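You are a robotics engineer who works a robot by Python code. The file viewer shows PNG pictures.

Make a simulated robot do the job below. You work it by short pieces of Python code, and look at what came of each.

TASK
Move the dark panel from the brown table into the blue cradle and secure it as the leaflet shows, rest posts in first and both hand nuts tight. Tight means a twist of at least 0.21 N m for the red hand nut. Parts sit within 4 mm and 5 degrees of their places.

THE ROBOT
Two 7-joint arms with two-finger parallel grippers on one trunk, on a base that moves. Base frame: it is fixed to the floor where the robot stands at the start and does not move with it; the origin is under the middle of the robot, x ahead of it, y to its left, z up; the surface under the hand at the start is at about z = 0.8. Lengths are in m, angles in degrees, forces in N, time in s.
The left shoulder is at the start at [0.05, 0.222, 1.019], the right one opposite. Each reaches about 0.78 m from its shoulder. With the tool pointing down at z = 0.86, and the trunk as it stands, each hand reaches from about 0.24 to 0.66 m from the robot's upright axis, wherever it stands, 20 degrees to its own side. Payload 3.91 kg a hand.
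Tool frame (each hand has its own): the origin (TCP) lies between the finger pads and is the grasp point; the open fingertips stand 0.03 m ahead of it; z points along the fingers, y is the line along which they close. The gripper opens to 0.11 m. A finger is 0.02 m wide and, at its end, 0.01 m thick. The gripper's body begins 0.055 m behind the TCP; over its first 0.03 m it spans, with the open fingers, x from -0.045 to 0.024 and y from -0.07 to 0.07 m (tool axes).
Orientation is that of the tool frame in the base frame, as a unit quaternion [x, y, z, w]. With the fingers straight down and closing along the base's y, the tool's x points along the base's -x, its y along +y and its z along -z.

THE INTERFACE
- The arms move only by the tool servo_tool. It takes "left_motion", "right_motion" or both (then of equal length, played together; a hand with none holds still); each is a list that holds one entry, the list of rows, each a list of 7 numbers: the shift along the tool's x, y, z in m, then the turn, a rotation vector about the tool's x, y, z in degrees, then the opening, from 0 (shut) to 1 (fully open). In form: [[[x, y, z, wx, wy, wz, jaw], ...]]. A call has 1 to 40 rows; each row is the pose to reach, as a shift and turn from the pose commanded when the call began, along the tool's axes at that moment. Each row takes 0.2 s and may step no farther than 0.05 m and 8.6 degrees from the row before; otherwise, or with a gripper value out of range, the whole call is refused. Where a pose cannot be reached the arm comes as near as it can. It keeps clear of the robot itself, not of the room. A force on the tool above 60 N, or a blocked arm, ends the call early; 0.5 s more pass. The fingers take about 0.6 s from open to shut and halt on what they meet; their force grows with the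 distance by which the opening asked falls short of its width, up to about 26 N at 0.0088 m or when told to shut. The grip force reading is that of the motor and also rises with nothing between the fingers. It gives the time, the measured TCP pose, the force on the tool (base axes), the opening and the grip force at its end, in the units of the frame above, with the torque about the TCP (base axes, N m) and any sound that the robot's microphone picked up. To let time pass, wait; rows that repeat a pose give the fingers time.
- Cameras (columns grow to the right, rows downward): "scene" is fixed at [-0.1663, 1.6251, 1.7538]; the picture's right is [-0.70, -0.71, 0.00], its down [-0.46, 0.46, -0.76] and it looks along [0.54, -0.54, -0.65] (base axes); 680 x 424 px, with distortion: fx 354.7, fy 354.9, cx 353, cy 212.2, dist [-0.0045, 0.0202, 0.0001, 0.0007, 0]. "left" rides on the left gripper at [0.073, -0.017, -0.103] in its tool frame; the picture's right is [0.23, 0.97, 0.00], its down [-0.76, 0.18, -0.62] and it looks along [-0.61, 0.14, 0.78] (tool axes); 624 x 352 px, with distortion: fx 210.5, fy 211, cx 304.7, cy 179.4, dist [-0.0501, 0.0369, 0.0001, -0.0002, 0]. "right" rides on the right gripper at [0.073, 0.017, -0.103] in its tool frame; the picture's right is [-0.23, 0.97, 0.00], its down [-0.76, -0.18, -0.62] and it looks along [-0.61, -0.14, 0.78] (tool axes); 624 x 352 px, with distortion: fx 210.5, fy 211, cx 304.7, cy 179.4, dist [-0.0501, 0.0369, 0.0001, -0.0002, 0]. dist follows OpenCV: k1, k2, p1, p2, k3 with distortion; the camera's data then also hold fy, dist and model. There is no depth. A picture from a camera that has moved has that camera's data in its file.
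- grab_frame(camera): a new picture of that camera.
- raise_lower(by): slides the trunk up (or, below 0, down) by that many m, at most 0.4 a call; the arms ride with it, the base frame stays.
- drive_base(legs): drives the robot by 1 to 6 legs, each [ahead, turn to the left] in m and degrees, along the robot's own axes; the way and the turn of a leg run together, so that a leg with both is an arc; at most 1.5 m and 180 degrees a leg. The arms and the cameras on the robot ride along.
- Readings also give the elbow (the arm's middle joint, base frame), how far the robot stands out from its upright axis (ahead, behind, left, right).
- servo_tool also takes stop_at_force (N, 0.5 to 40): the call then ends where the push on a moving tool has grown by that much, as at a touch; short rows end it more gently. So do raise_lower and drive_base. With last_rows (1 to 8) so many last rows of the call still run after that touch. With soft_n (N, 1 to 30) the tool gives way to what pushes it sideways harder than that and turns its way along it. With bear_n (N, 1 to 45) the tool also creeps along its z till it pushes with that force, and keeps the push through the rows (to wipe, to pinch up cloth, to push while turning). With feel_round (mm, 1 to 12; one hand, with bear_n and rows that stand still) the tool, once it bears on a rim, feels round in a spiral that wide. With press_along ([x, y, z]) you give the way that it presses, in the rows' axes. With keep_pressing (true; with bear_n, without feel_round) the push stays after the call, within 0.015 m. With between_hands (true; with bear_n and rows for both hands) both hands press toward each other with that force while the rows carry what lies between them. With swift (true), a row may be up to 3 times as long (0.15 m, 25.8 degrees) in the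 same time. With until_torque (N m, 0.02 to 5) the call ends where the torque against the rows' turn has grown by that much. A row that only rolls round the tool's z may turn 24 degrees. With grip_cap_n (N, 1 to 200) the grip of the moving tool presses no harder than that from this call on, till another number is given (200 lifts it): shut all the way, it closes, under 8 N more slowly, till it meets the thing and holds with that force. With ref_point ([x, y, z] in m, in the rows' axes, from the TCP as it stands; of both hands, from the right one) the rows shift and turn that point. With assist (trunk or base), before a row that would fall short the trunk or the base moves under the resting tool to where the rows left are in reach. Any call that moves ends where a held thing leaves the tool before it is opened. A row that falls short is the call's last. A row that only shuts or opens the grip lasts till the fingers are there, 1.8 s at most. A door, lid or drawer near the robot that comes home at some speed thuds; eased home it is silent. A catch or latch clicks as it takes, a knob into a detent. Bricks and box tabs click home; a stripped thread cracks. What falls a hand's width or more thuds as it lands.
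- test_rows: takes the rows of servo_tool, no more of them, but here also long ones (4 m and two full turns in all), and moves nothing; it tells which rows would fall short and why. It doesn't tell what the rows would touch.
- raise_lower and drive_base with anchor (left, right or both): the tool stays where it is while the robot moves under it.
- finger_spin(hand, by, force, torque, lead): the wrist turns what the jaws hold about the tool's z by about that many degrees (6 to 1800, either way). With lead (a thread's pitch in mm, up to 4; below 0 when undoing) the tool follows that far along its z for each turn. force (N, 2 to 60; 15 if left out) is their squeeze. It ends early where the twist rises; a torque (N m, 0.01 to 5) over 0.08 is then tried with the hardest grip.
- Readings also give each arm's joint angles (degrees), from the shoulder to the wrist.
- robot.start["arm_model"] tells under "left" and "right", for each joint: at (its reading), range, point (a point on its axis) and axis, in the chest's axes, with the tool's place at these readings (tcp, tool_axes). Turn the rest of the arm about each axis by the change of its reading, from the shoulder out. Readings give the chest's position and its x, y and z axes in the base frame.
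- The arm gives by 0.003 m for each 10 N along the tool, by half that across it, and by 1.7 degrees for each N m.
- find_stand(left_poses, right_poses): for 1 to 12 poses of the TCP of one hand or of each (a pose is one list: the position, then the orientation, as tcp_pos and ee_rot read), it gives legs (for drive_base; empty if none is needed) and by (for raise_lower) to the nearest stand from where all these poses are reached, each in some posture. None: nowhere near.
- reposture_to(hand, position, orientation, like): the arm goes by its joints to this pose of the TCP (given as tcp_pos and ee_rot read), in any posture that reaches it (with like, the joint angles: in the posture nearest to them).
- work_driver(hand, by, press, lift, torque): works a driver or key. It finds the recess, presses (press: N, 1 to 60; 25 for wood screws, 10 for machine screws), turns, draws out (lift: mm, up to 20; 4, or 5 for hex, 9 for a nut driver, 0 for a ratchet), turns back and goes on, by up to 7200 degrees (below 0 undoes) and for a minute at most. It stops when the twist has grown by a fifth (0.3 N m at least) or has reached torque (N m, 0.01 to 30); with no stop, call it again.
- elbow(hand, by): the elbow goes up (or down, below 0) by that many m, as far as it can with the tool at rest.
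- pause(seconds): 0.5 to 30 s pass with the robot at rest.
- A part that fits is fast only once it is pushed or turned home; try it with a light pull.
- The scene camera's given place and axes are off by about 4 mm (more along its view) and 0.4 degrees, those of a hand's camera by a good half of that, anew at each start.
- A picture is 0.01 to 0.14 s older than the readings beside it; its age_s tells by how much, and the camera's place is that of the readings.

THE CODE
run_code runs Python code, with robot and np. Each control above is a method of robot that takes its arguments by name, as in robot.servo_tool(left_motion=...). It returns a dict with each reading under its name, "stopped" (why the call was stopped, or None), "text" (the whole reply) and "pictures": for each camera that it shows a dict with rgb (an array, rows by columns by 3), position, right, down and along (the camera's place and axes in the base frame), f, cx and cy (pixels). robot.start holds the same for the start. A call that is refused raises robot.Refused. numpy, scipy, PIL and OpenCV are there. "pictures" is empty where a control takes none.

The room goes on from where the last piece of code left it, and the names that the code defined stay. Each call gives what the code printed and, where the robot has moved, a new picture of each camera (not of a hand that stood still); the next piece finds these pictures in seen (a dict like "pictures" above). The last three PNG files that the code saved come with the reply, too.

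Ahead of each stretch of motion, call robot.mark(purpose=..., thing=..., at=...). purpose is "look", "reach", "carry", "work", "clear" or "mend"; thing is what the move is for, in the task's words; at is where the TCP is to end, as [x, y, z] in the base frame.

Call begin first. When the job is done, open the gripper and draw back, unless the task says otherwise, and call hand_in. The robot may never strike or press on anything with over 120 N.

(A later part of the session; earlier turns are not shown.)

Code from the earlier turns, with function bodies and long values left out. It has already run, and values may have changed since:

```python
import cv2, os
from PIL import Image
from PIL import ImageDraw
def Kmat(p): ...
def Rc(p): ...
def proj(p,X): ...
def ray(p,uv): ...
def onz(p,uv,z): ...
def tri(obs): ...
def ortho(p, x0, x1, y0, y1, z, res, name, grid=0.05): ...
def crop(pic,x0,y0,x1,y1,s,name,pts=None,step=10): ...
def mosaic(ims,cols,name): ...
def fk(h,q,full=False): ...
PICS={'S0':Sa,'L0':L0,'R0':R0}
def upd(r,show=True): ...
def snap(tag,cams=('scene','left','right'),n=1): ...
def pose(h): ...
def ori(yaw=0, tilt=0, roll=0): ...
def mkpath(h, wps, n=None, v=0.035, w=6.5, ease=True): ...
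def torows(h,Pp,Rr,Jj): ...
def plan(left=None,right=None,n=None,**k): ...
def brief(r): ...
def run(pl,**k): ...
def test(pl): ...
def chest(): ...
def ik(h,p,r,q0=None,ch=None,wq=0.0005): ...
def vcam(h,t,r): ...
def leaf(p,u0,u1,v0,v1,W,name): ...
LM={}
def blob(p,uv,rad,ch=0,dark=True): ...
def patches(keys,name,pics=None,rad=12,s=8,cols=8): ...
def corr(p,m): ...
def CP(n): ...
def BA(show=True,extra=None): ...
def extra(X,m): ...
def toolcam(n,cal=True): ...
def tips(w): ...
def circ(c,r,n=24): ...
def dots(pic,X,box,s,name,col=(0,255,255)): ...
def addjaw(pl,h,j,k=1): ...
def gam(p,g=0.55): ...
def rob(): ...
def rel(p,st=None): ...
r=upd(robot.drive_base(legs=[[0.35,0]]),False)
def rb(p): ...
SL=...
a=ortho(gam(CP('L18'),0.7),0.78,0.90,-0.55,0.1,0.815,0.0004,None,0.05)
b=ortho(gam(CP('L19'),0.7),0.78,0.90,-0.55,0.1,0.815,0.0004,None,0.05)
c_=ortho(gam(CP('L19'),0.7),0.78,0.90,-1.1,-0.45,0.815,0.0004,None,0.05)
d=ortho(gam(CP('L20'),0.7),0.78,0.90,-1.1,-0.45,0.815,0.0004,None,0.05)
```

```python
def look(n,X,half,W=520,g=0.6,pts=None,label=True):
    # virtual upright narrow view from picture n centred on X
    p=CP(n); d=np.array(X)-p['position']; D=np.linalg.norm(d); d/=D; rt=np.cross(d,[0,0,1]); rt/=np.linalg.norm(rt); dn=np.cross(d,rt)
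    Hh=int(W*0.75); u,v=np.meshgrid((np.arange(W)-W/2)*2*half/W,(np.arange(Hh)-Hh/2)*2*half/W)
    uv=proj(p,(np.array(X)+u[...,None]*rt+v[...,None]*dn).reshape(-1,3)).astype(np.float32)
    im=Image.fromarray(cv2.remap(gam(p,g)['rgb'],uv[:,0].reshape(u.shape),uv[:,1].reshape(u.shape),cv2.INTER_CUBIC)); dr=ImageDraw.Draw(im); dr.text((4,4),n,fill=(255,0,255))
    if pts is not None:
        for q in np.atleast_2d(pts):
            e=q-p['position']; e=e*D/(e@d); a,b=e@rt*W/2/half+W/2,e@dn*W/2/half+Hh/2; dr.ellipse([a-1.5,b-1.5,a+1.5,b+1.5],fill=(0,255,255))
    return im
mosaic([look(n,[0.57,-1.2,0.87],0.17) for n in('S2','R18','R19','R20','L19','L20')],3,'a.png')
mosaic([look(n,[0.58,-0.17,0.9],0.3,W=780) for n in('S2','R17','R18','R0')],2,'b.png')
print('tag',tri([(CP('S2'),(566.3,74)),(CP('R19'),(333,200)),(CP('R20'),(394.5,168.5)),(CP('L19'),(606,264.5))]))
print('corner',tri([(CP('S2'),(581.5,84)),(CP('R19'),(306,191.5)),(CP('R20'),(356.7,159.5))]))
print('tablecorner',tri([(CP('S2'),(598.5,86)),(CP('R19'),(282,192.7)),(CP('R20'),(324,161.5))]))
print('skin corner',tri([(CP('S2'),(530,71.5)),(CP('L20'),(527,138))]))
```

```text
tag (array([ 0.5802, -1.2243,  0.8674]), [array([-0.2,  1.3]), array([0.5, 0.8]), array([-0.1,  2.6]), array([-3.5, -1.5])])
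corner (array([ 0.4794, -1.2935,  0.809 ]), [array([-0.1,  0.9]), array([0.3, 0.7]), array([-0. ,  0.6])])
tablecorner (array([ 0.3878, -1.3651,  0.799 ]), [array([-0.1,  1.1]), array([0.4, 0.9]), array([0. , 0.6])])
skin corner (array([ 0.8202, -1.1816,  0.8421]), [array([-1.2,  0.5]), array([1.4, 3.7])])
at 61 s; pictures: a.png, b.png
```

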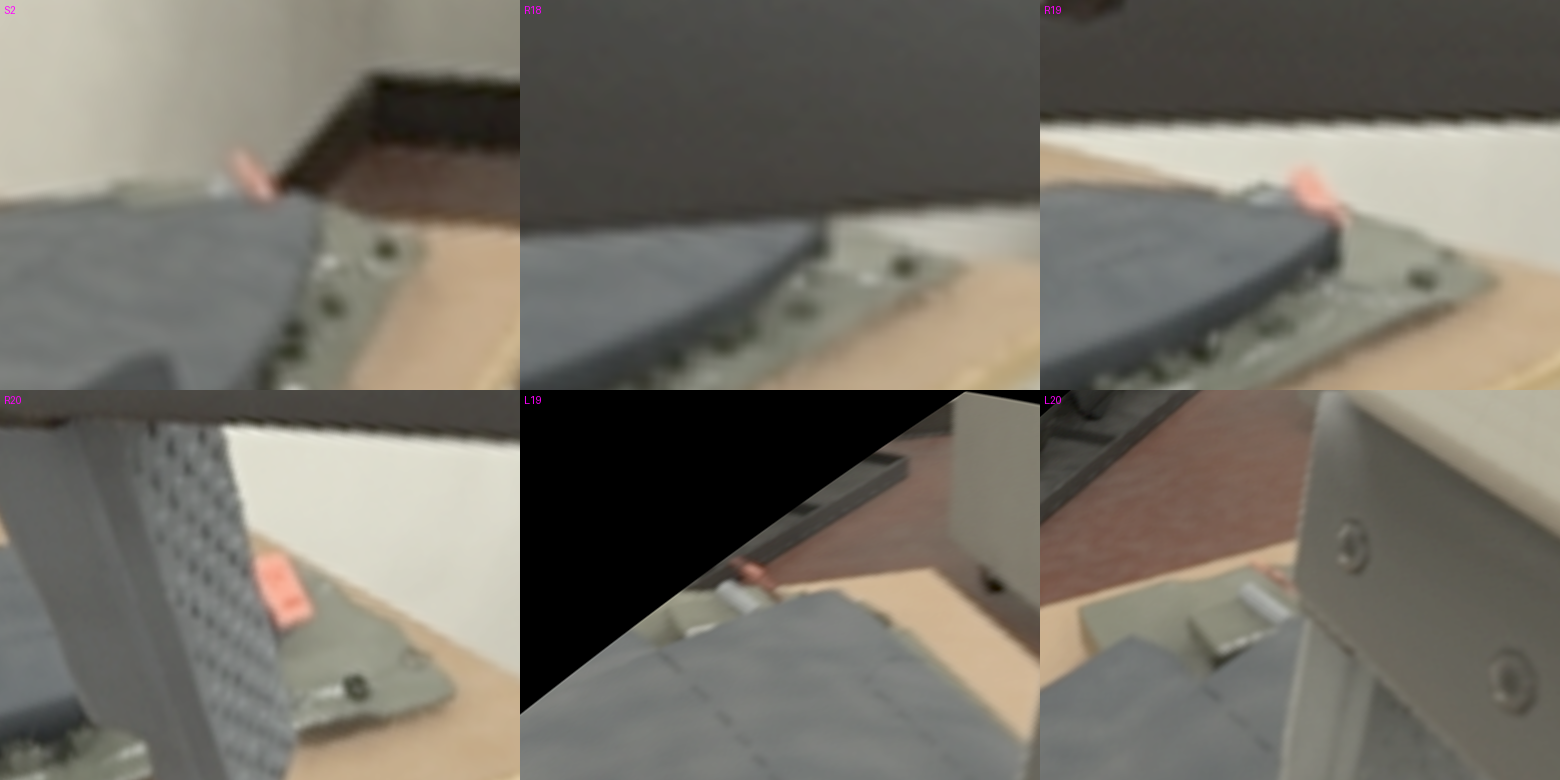

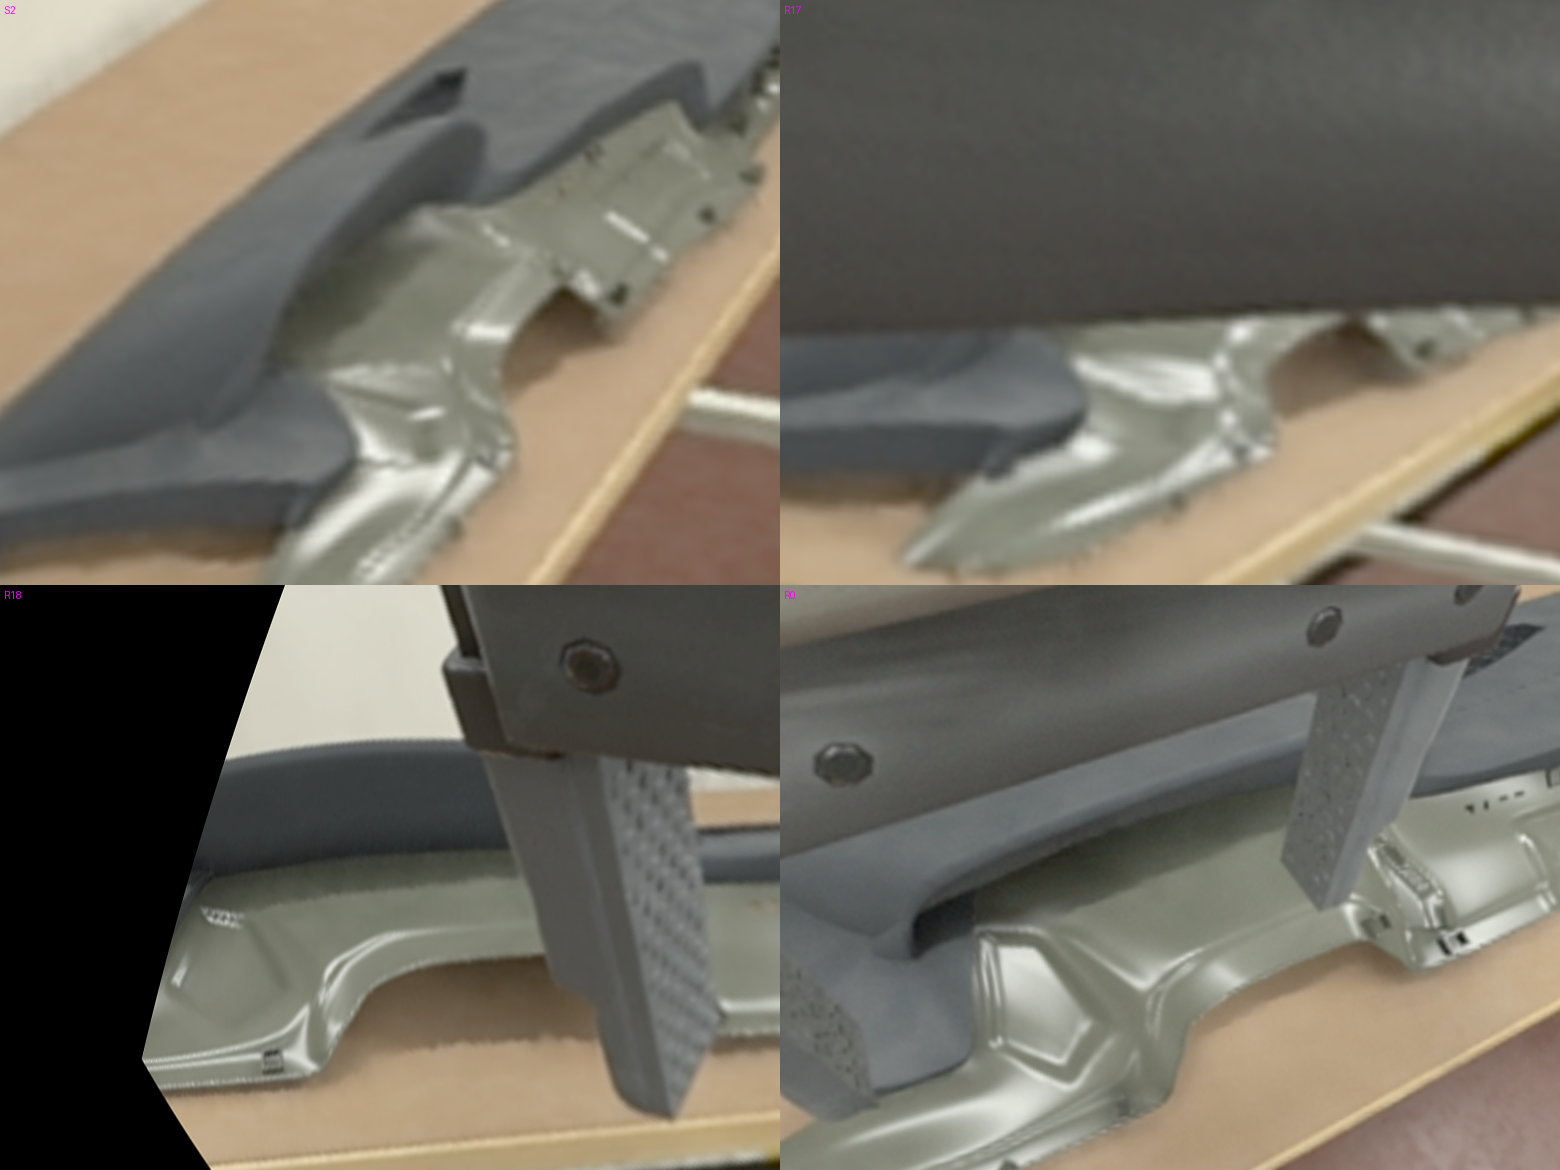

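```python
def sect(n,y,x0=0.42,x1=0.88,z0=0.78,z1=1.04,res=0.0006,g=0.6,pts=None):
    p=gam(CP(n),g); X,Z=np.meshgrid(np.arange(x0,x1,res),np.arange(z1,z0,-res))
    uv=proj(p,np.c_[X.ravel(),np.full(X.size,y),Z.ravel()]).astype(np.float32)
    im=Image.fromarray(cv2.remap(p['rgb'],uv[:,0].reshape(X.shape),uv[:,1].reshape(X.shape),cv2.INTER_CUBIC)); d=ImageDraw.Draw(im,'RGBA')
    for x in np.arange(np.ceil(x0/.02)*.02,x1,.02): d.line([((x-x0)/res,0),((x-x0)/res,im.size[1])],fill=(255,255,255,40)); d.text(((x-x0)/res+1,1),'%.2f'%x,fill=(0,255,0))
    for z in np.arange(np.ceil(z0/.02)*.02,z1,.02): d.line([(0,(z1-z)/res),(im.size[0],(z1-z)/res)],fill=(255,255,255,40)); d.text((1,(z1-z)/res),'%.2f'%z,fill=(0,255,0))
    d.text((60,20),'%s y=%.3f cam %s'%(n,y,p['position'].round(2)),fill=(255,0,255)); return im
mosaic([sect(n,-0.21) for n in('S2','R0','R18','L0','L20','R3')],2,'a.png')
a=ortho(gam(CP('L18'),0.6),0.66,0.80,-0.78,-0.42,0.885,0.00025,None,0.02);b=ortho(gam(CP('L19'),0.6),0.66,0.80,-0.78,-0.42,0.885,0.00025,None,0.02);c_=ortho(gam(CP('L20'),0.6),0.66,0.80,-0.78,-0.42,0.885,0.00025,None,0.02)
mosaic([a,b,c_],1,'b.png')
```

```text
at 61 s; pictures: a.png, b.png
```

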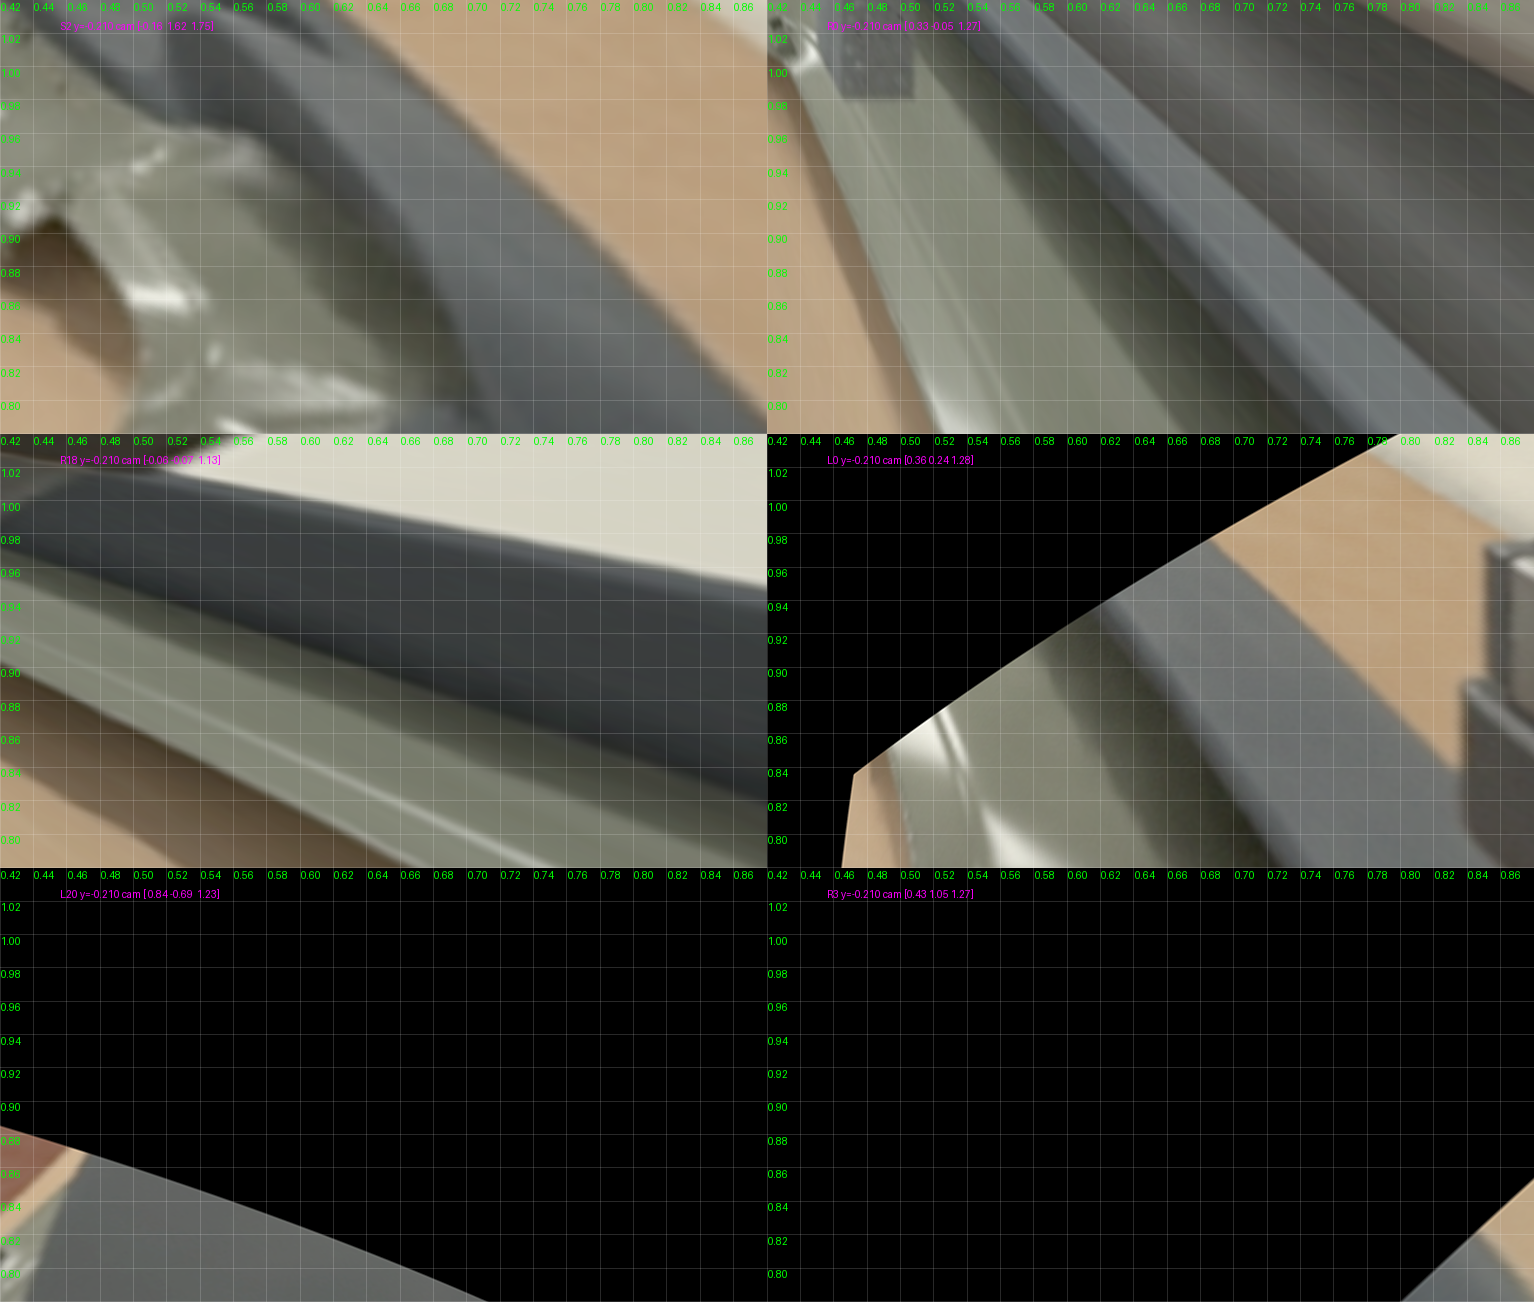

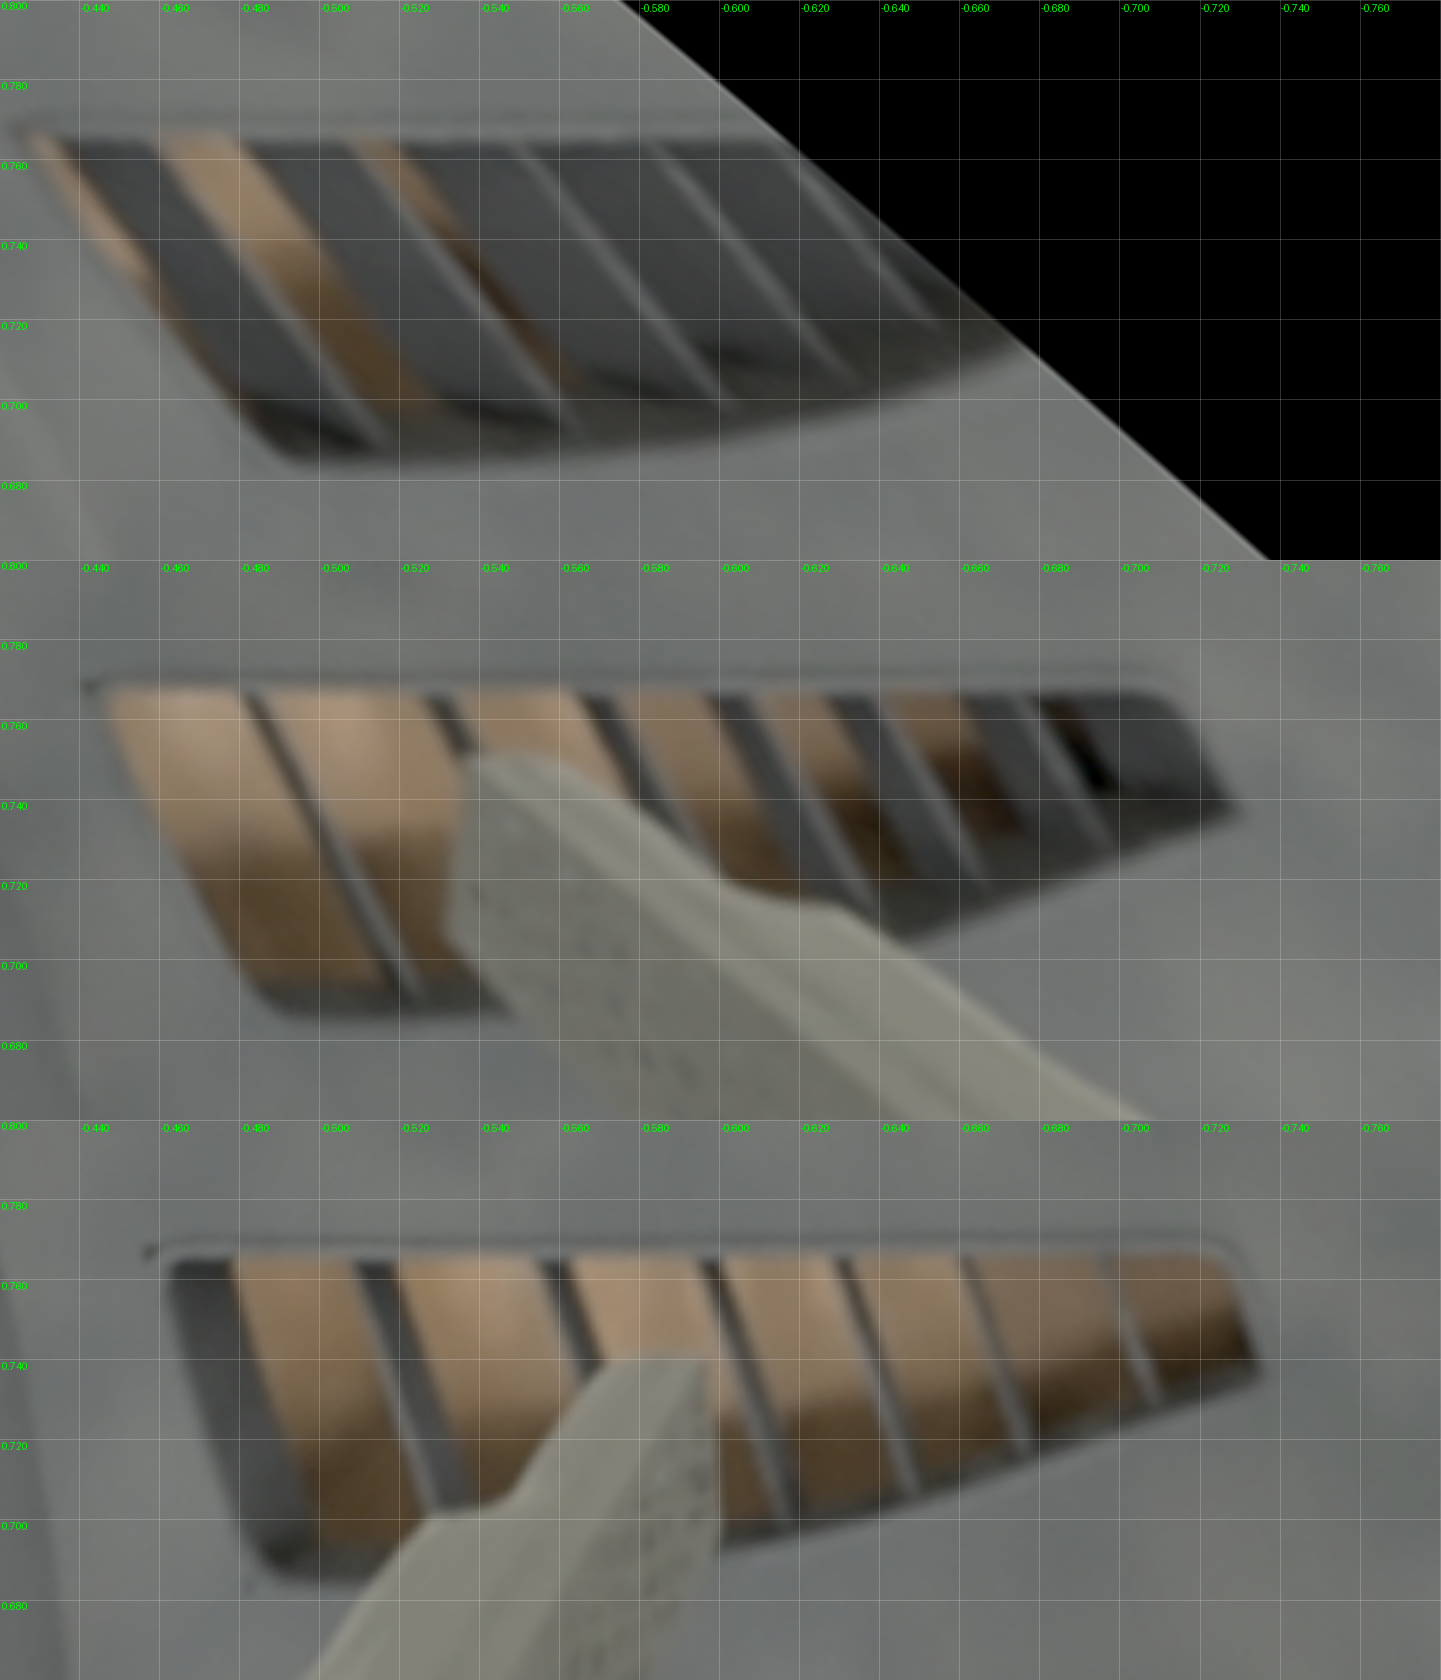

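```python
robot.mark(purpose='reach',thing='dark panel',at=[0.53,-0.23,0.875])
r=upd(robot.drive_base(legs=[[0.085,91]]),False); brief(r)
snap(21,n=4)
crop(gam(PICS['L21'],0.7),200,0,624,300,3.7,'a.png',step=20)
crop(gam(PICS['R21'],0.7),0,0,624,260,2.55,'b.png',step=20)
```

```text
clock: 65.8
left_tcp_pos: [0.2976, 0.1418, 1.122]
left_ee_rot: [0.69, 0.718, 0.061, -0.062]
left_contact_force: [0.6, -0.1, 0.1]
left_wrist_torque: [0.01, 0.0, 0.0]
left_gripper_width: 0.1099
left_grip_force: 0.0
left_joint angles: [11.7, 124.7, -15.6, 41.2, 108.3, -106.1, -142.4]
right_tcp_pos: [0.5471, -0.6442, 1.0813]
right_ee_rot: [-0.371, 0.892, 0.098, 0.239]
right_contact_force: [-0.7, 0.4, -0.4]
right_wrist_torque: [-0.02, 0.02, 0.0]
right_gripper_width: 0.1089
right_grip_force: 0.0
right_joint angles: [130.3, 38.3, -94.5, 104.4, -66.2, 74.4, -155.5]
trunk travel left (down, up): [-0.26, 0.223]
robot x, y, heading: [0.1219, -0.5786, 0.6]
chest position: [0.1228, -0.5773, 1.0186]
at 66 s; pictures: scene, right, left, a.png, b.png
```

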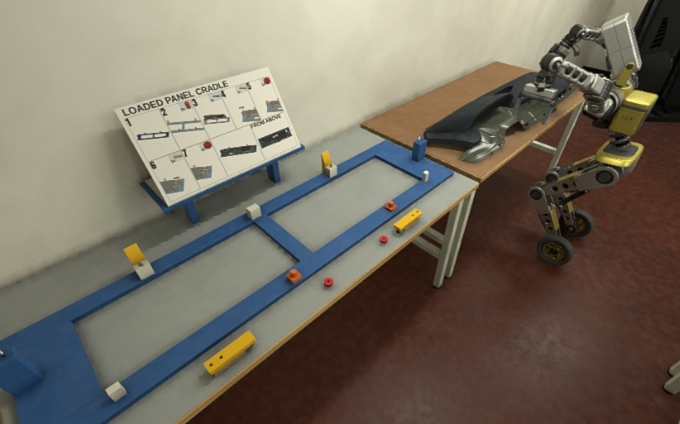

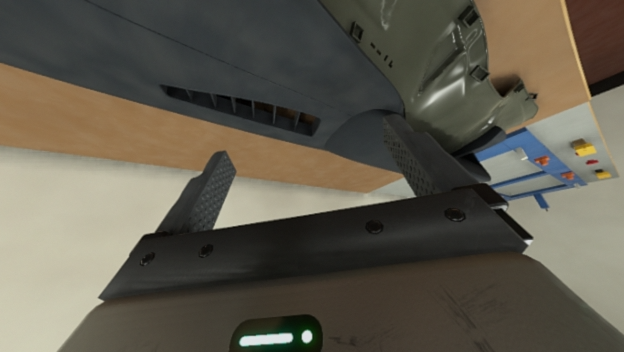

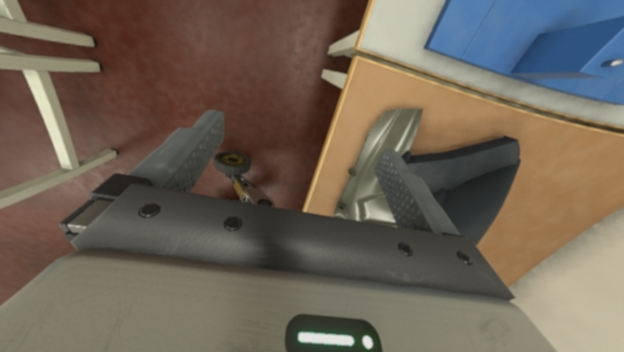

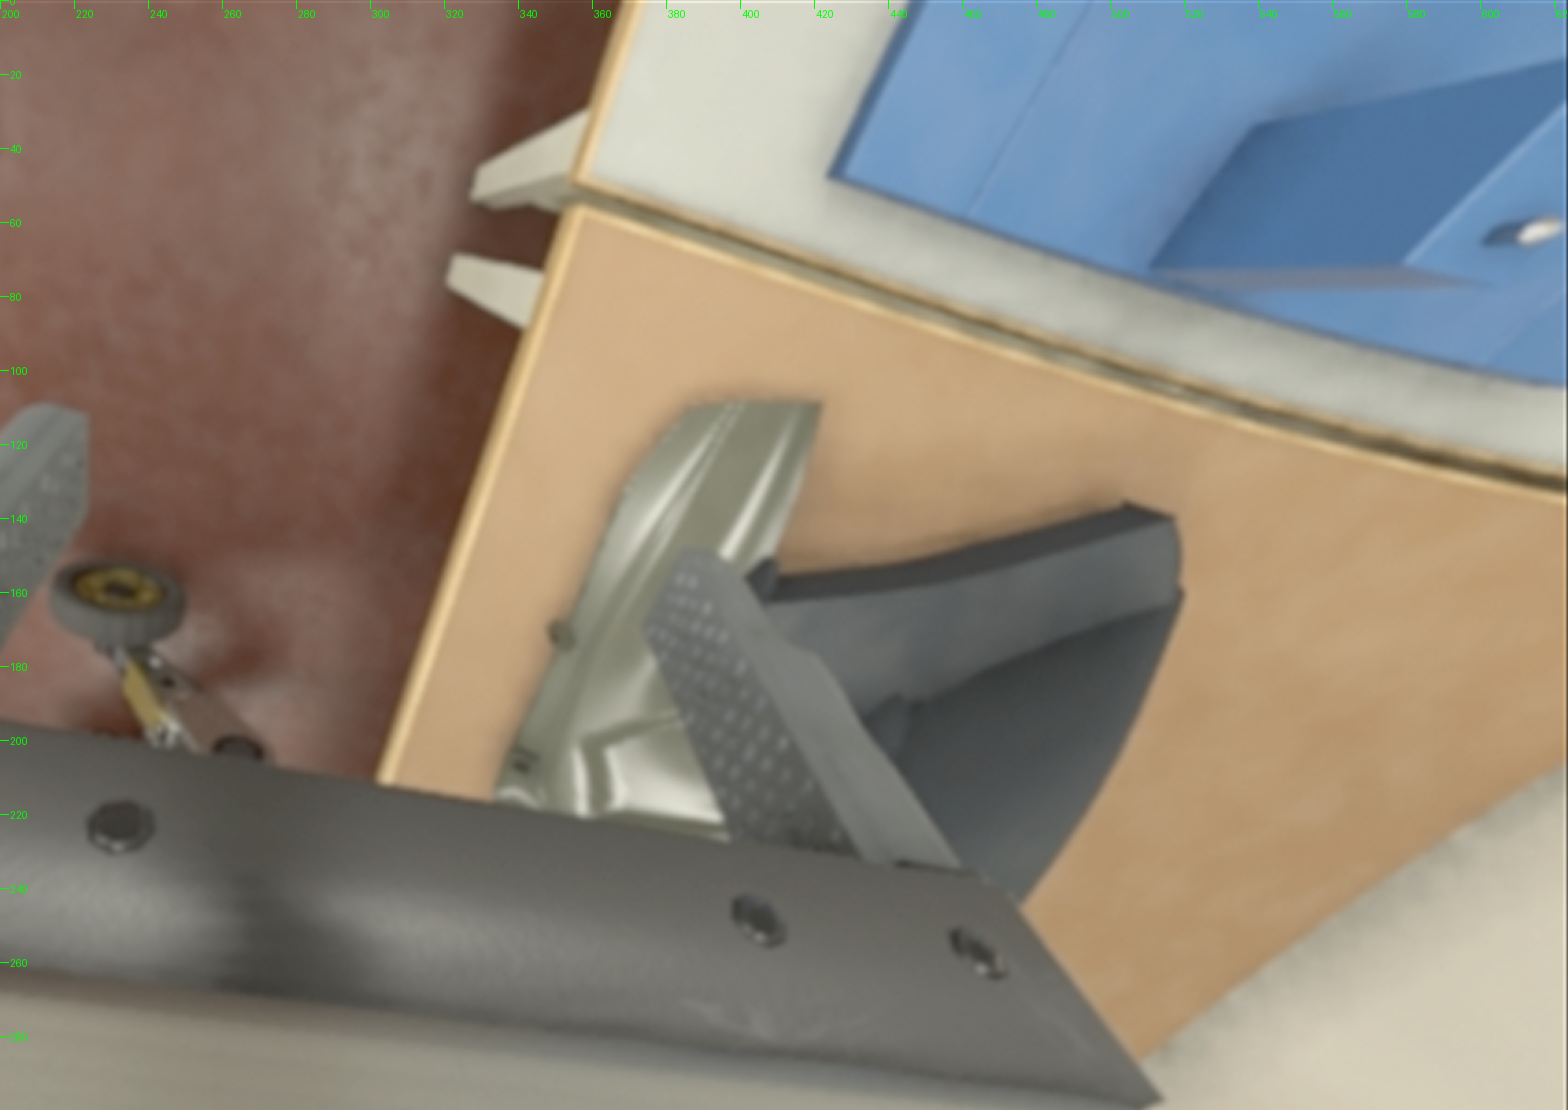

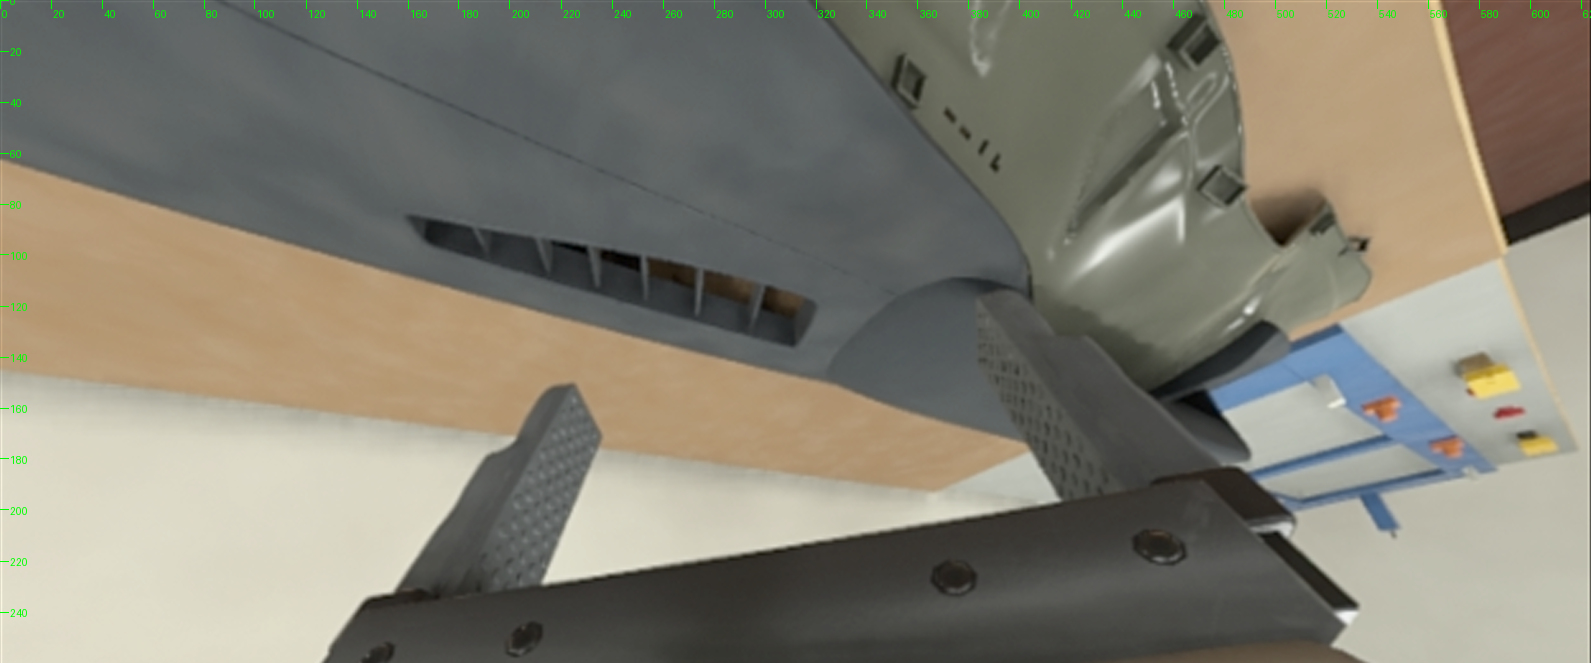

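```python
F={'f1r':{'L18':(0.766,-0.457),'L19':(0.767,-0.487),'L20':(0.765,-0.507)},'f1f':{'L18':(0.688,-0.516),'L19':(0.690,-0.525)},
'f3r':{'L18':(0.765,-0.548),'L19':(0.767,-0.575),'L20':(0.766,-0.593)},'f3f':{'L18':(0.697,-0.604),'L20':(0.698,-0.616)},
'f4r':{'L18':(0.765,-0.582),'L19':(0.767,-0.608),'L20':(0.766,-0.627)},'f4f':{'L18':(0.704,-0.635),'L19':(0.711,-0.638),'L20':(0.706,-0.648)},
'f5r':{'L18':(0.765,-0.612),'L19':(0.767,-0.639),'L20':(0.766,-0.659)},'f5f':{'L19':(0.718,-0.667),'L20':(0.716,-0.676)},
'f6r':{'L19':(0.767,-0.674),'L20':(0.766,-0.696)},'f6f':{'L19':(0.729,-0.698),'L20':(0.730,-0.709)},
'vR':{'L19':(0.7355,-0.731),'L20':(0.7345,-0.736)}}
FIN={}
for k,o in F.items():
    X,e=tri([(CP(n),proj(CP(n),[*xy,0.885])[0]) for n,xy in o.items()]); FIN[k]=X; print(k,X,e)
dots(gam(CP('R21')),np.array(list(FIN.values())),(150,70,330,145),8.5,'a.png')
LM.update(bR1=np.array([0.872,0.735,0.838]),bL1=np.array([0.865,1.545,0.838]),bM1=np.array([0.868,1.11,0.838]),stR=np.array([0.69,0.32,0.95]),stL=np.array([0.73,1.9,0.96]))
def pat(k,pics,rad,s): 
    out=[]
    for n in pics:
        uv=proj(CP(n),LM[k] if isinstance(k,str) else k)[0].round(); im=crop(gam(PICS[n],0.8),uv[0]-rad,uv[1]-rad,uv[0]+rad,uv[1]+rad,s,None,step=5 if s>=7 else 10); ImageDraw.Draw(im).text((40,30),n,fill=(255,0,255)); out.append(im)
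    return out
mosaic(pat('pinR',['S0','R1','R5','L3','L17','R17'],20,10)+pat('pinL',['S0','R2','R3','L3','R5','R16'],20,10),4,'b.png')
mosaic(pat('stR',['S0','L0','R0','R3','L17','L18'],25,8)+pat('stL',['S0','L3','L11','L16','R21'],25,8),4,'c.png')
```

```text
f1r [ 0.7608 -0.495   0.8611] [array([ 0.8, -0. ]), array([-0.8,  0.5]), array([ 0.5, -0.4])]
f1f [ 0.6854 -0.5292  0.8769] [array([ 0.2, -0.4]), array([-0.1,  0.5])]
f3r [ 0.7614 -0.5874  0.8637] [array([ 1.3, -0.4]), array([-0.8,  0.4]), array([0.3, 0.3])]
f3f [ 0.6951 -0.6147  0.8793] [array([ 0.1, -0.2]), array([-0.1,  0.3])]
f4r [ 0.7613 -0.6232  0.8634] [array([ 1. , -0.5]), array([-0.6,  0.5]), array([0.1, 0.2])]
f4f [ 0.7041 -0.6465  0.8775] [array([-0.1, -1.4]), array([0., 2.]), array([-0.2, -0.6])]
f5r [ 0.7611 -0.657   0.8624] [array([ 1. , -0.5]), array([-0.5,  0.5]), array([0.1, 0.2])]
f5f [ 0.7138 -0.6756  0.8758] [array([-0.1,  0.4]), array([ 0.1, -0.5])]
f6r [ 0.7615 -0.6962  0.8609] [array([-0.1,  0.2]), array([ 0.1, -0.2])]
f6f [ 0.7258 -0.7096  0.8732] [array([ 0.1, -0.3]), array([-0.1,  0.3])]
vR [ 0.7335 -0.7366  0.8799] [array([-0.1,  0.2]), array([ 0.1, -0.3])]
at 66 s; pictures: a.png, b.png, c.png
```

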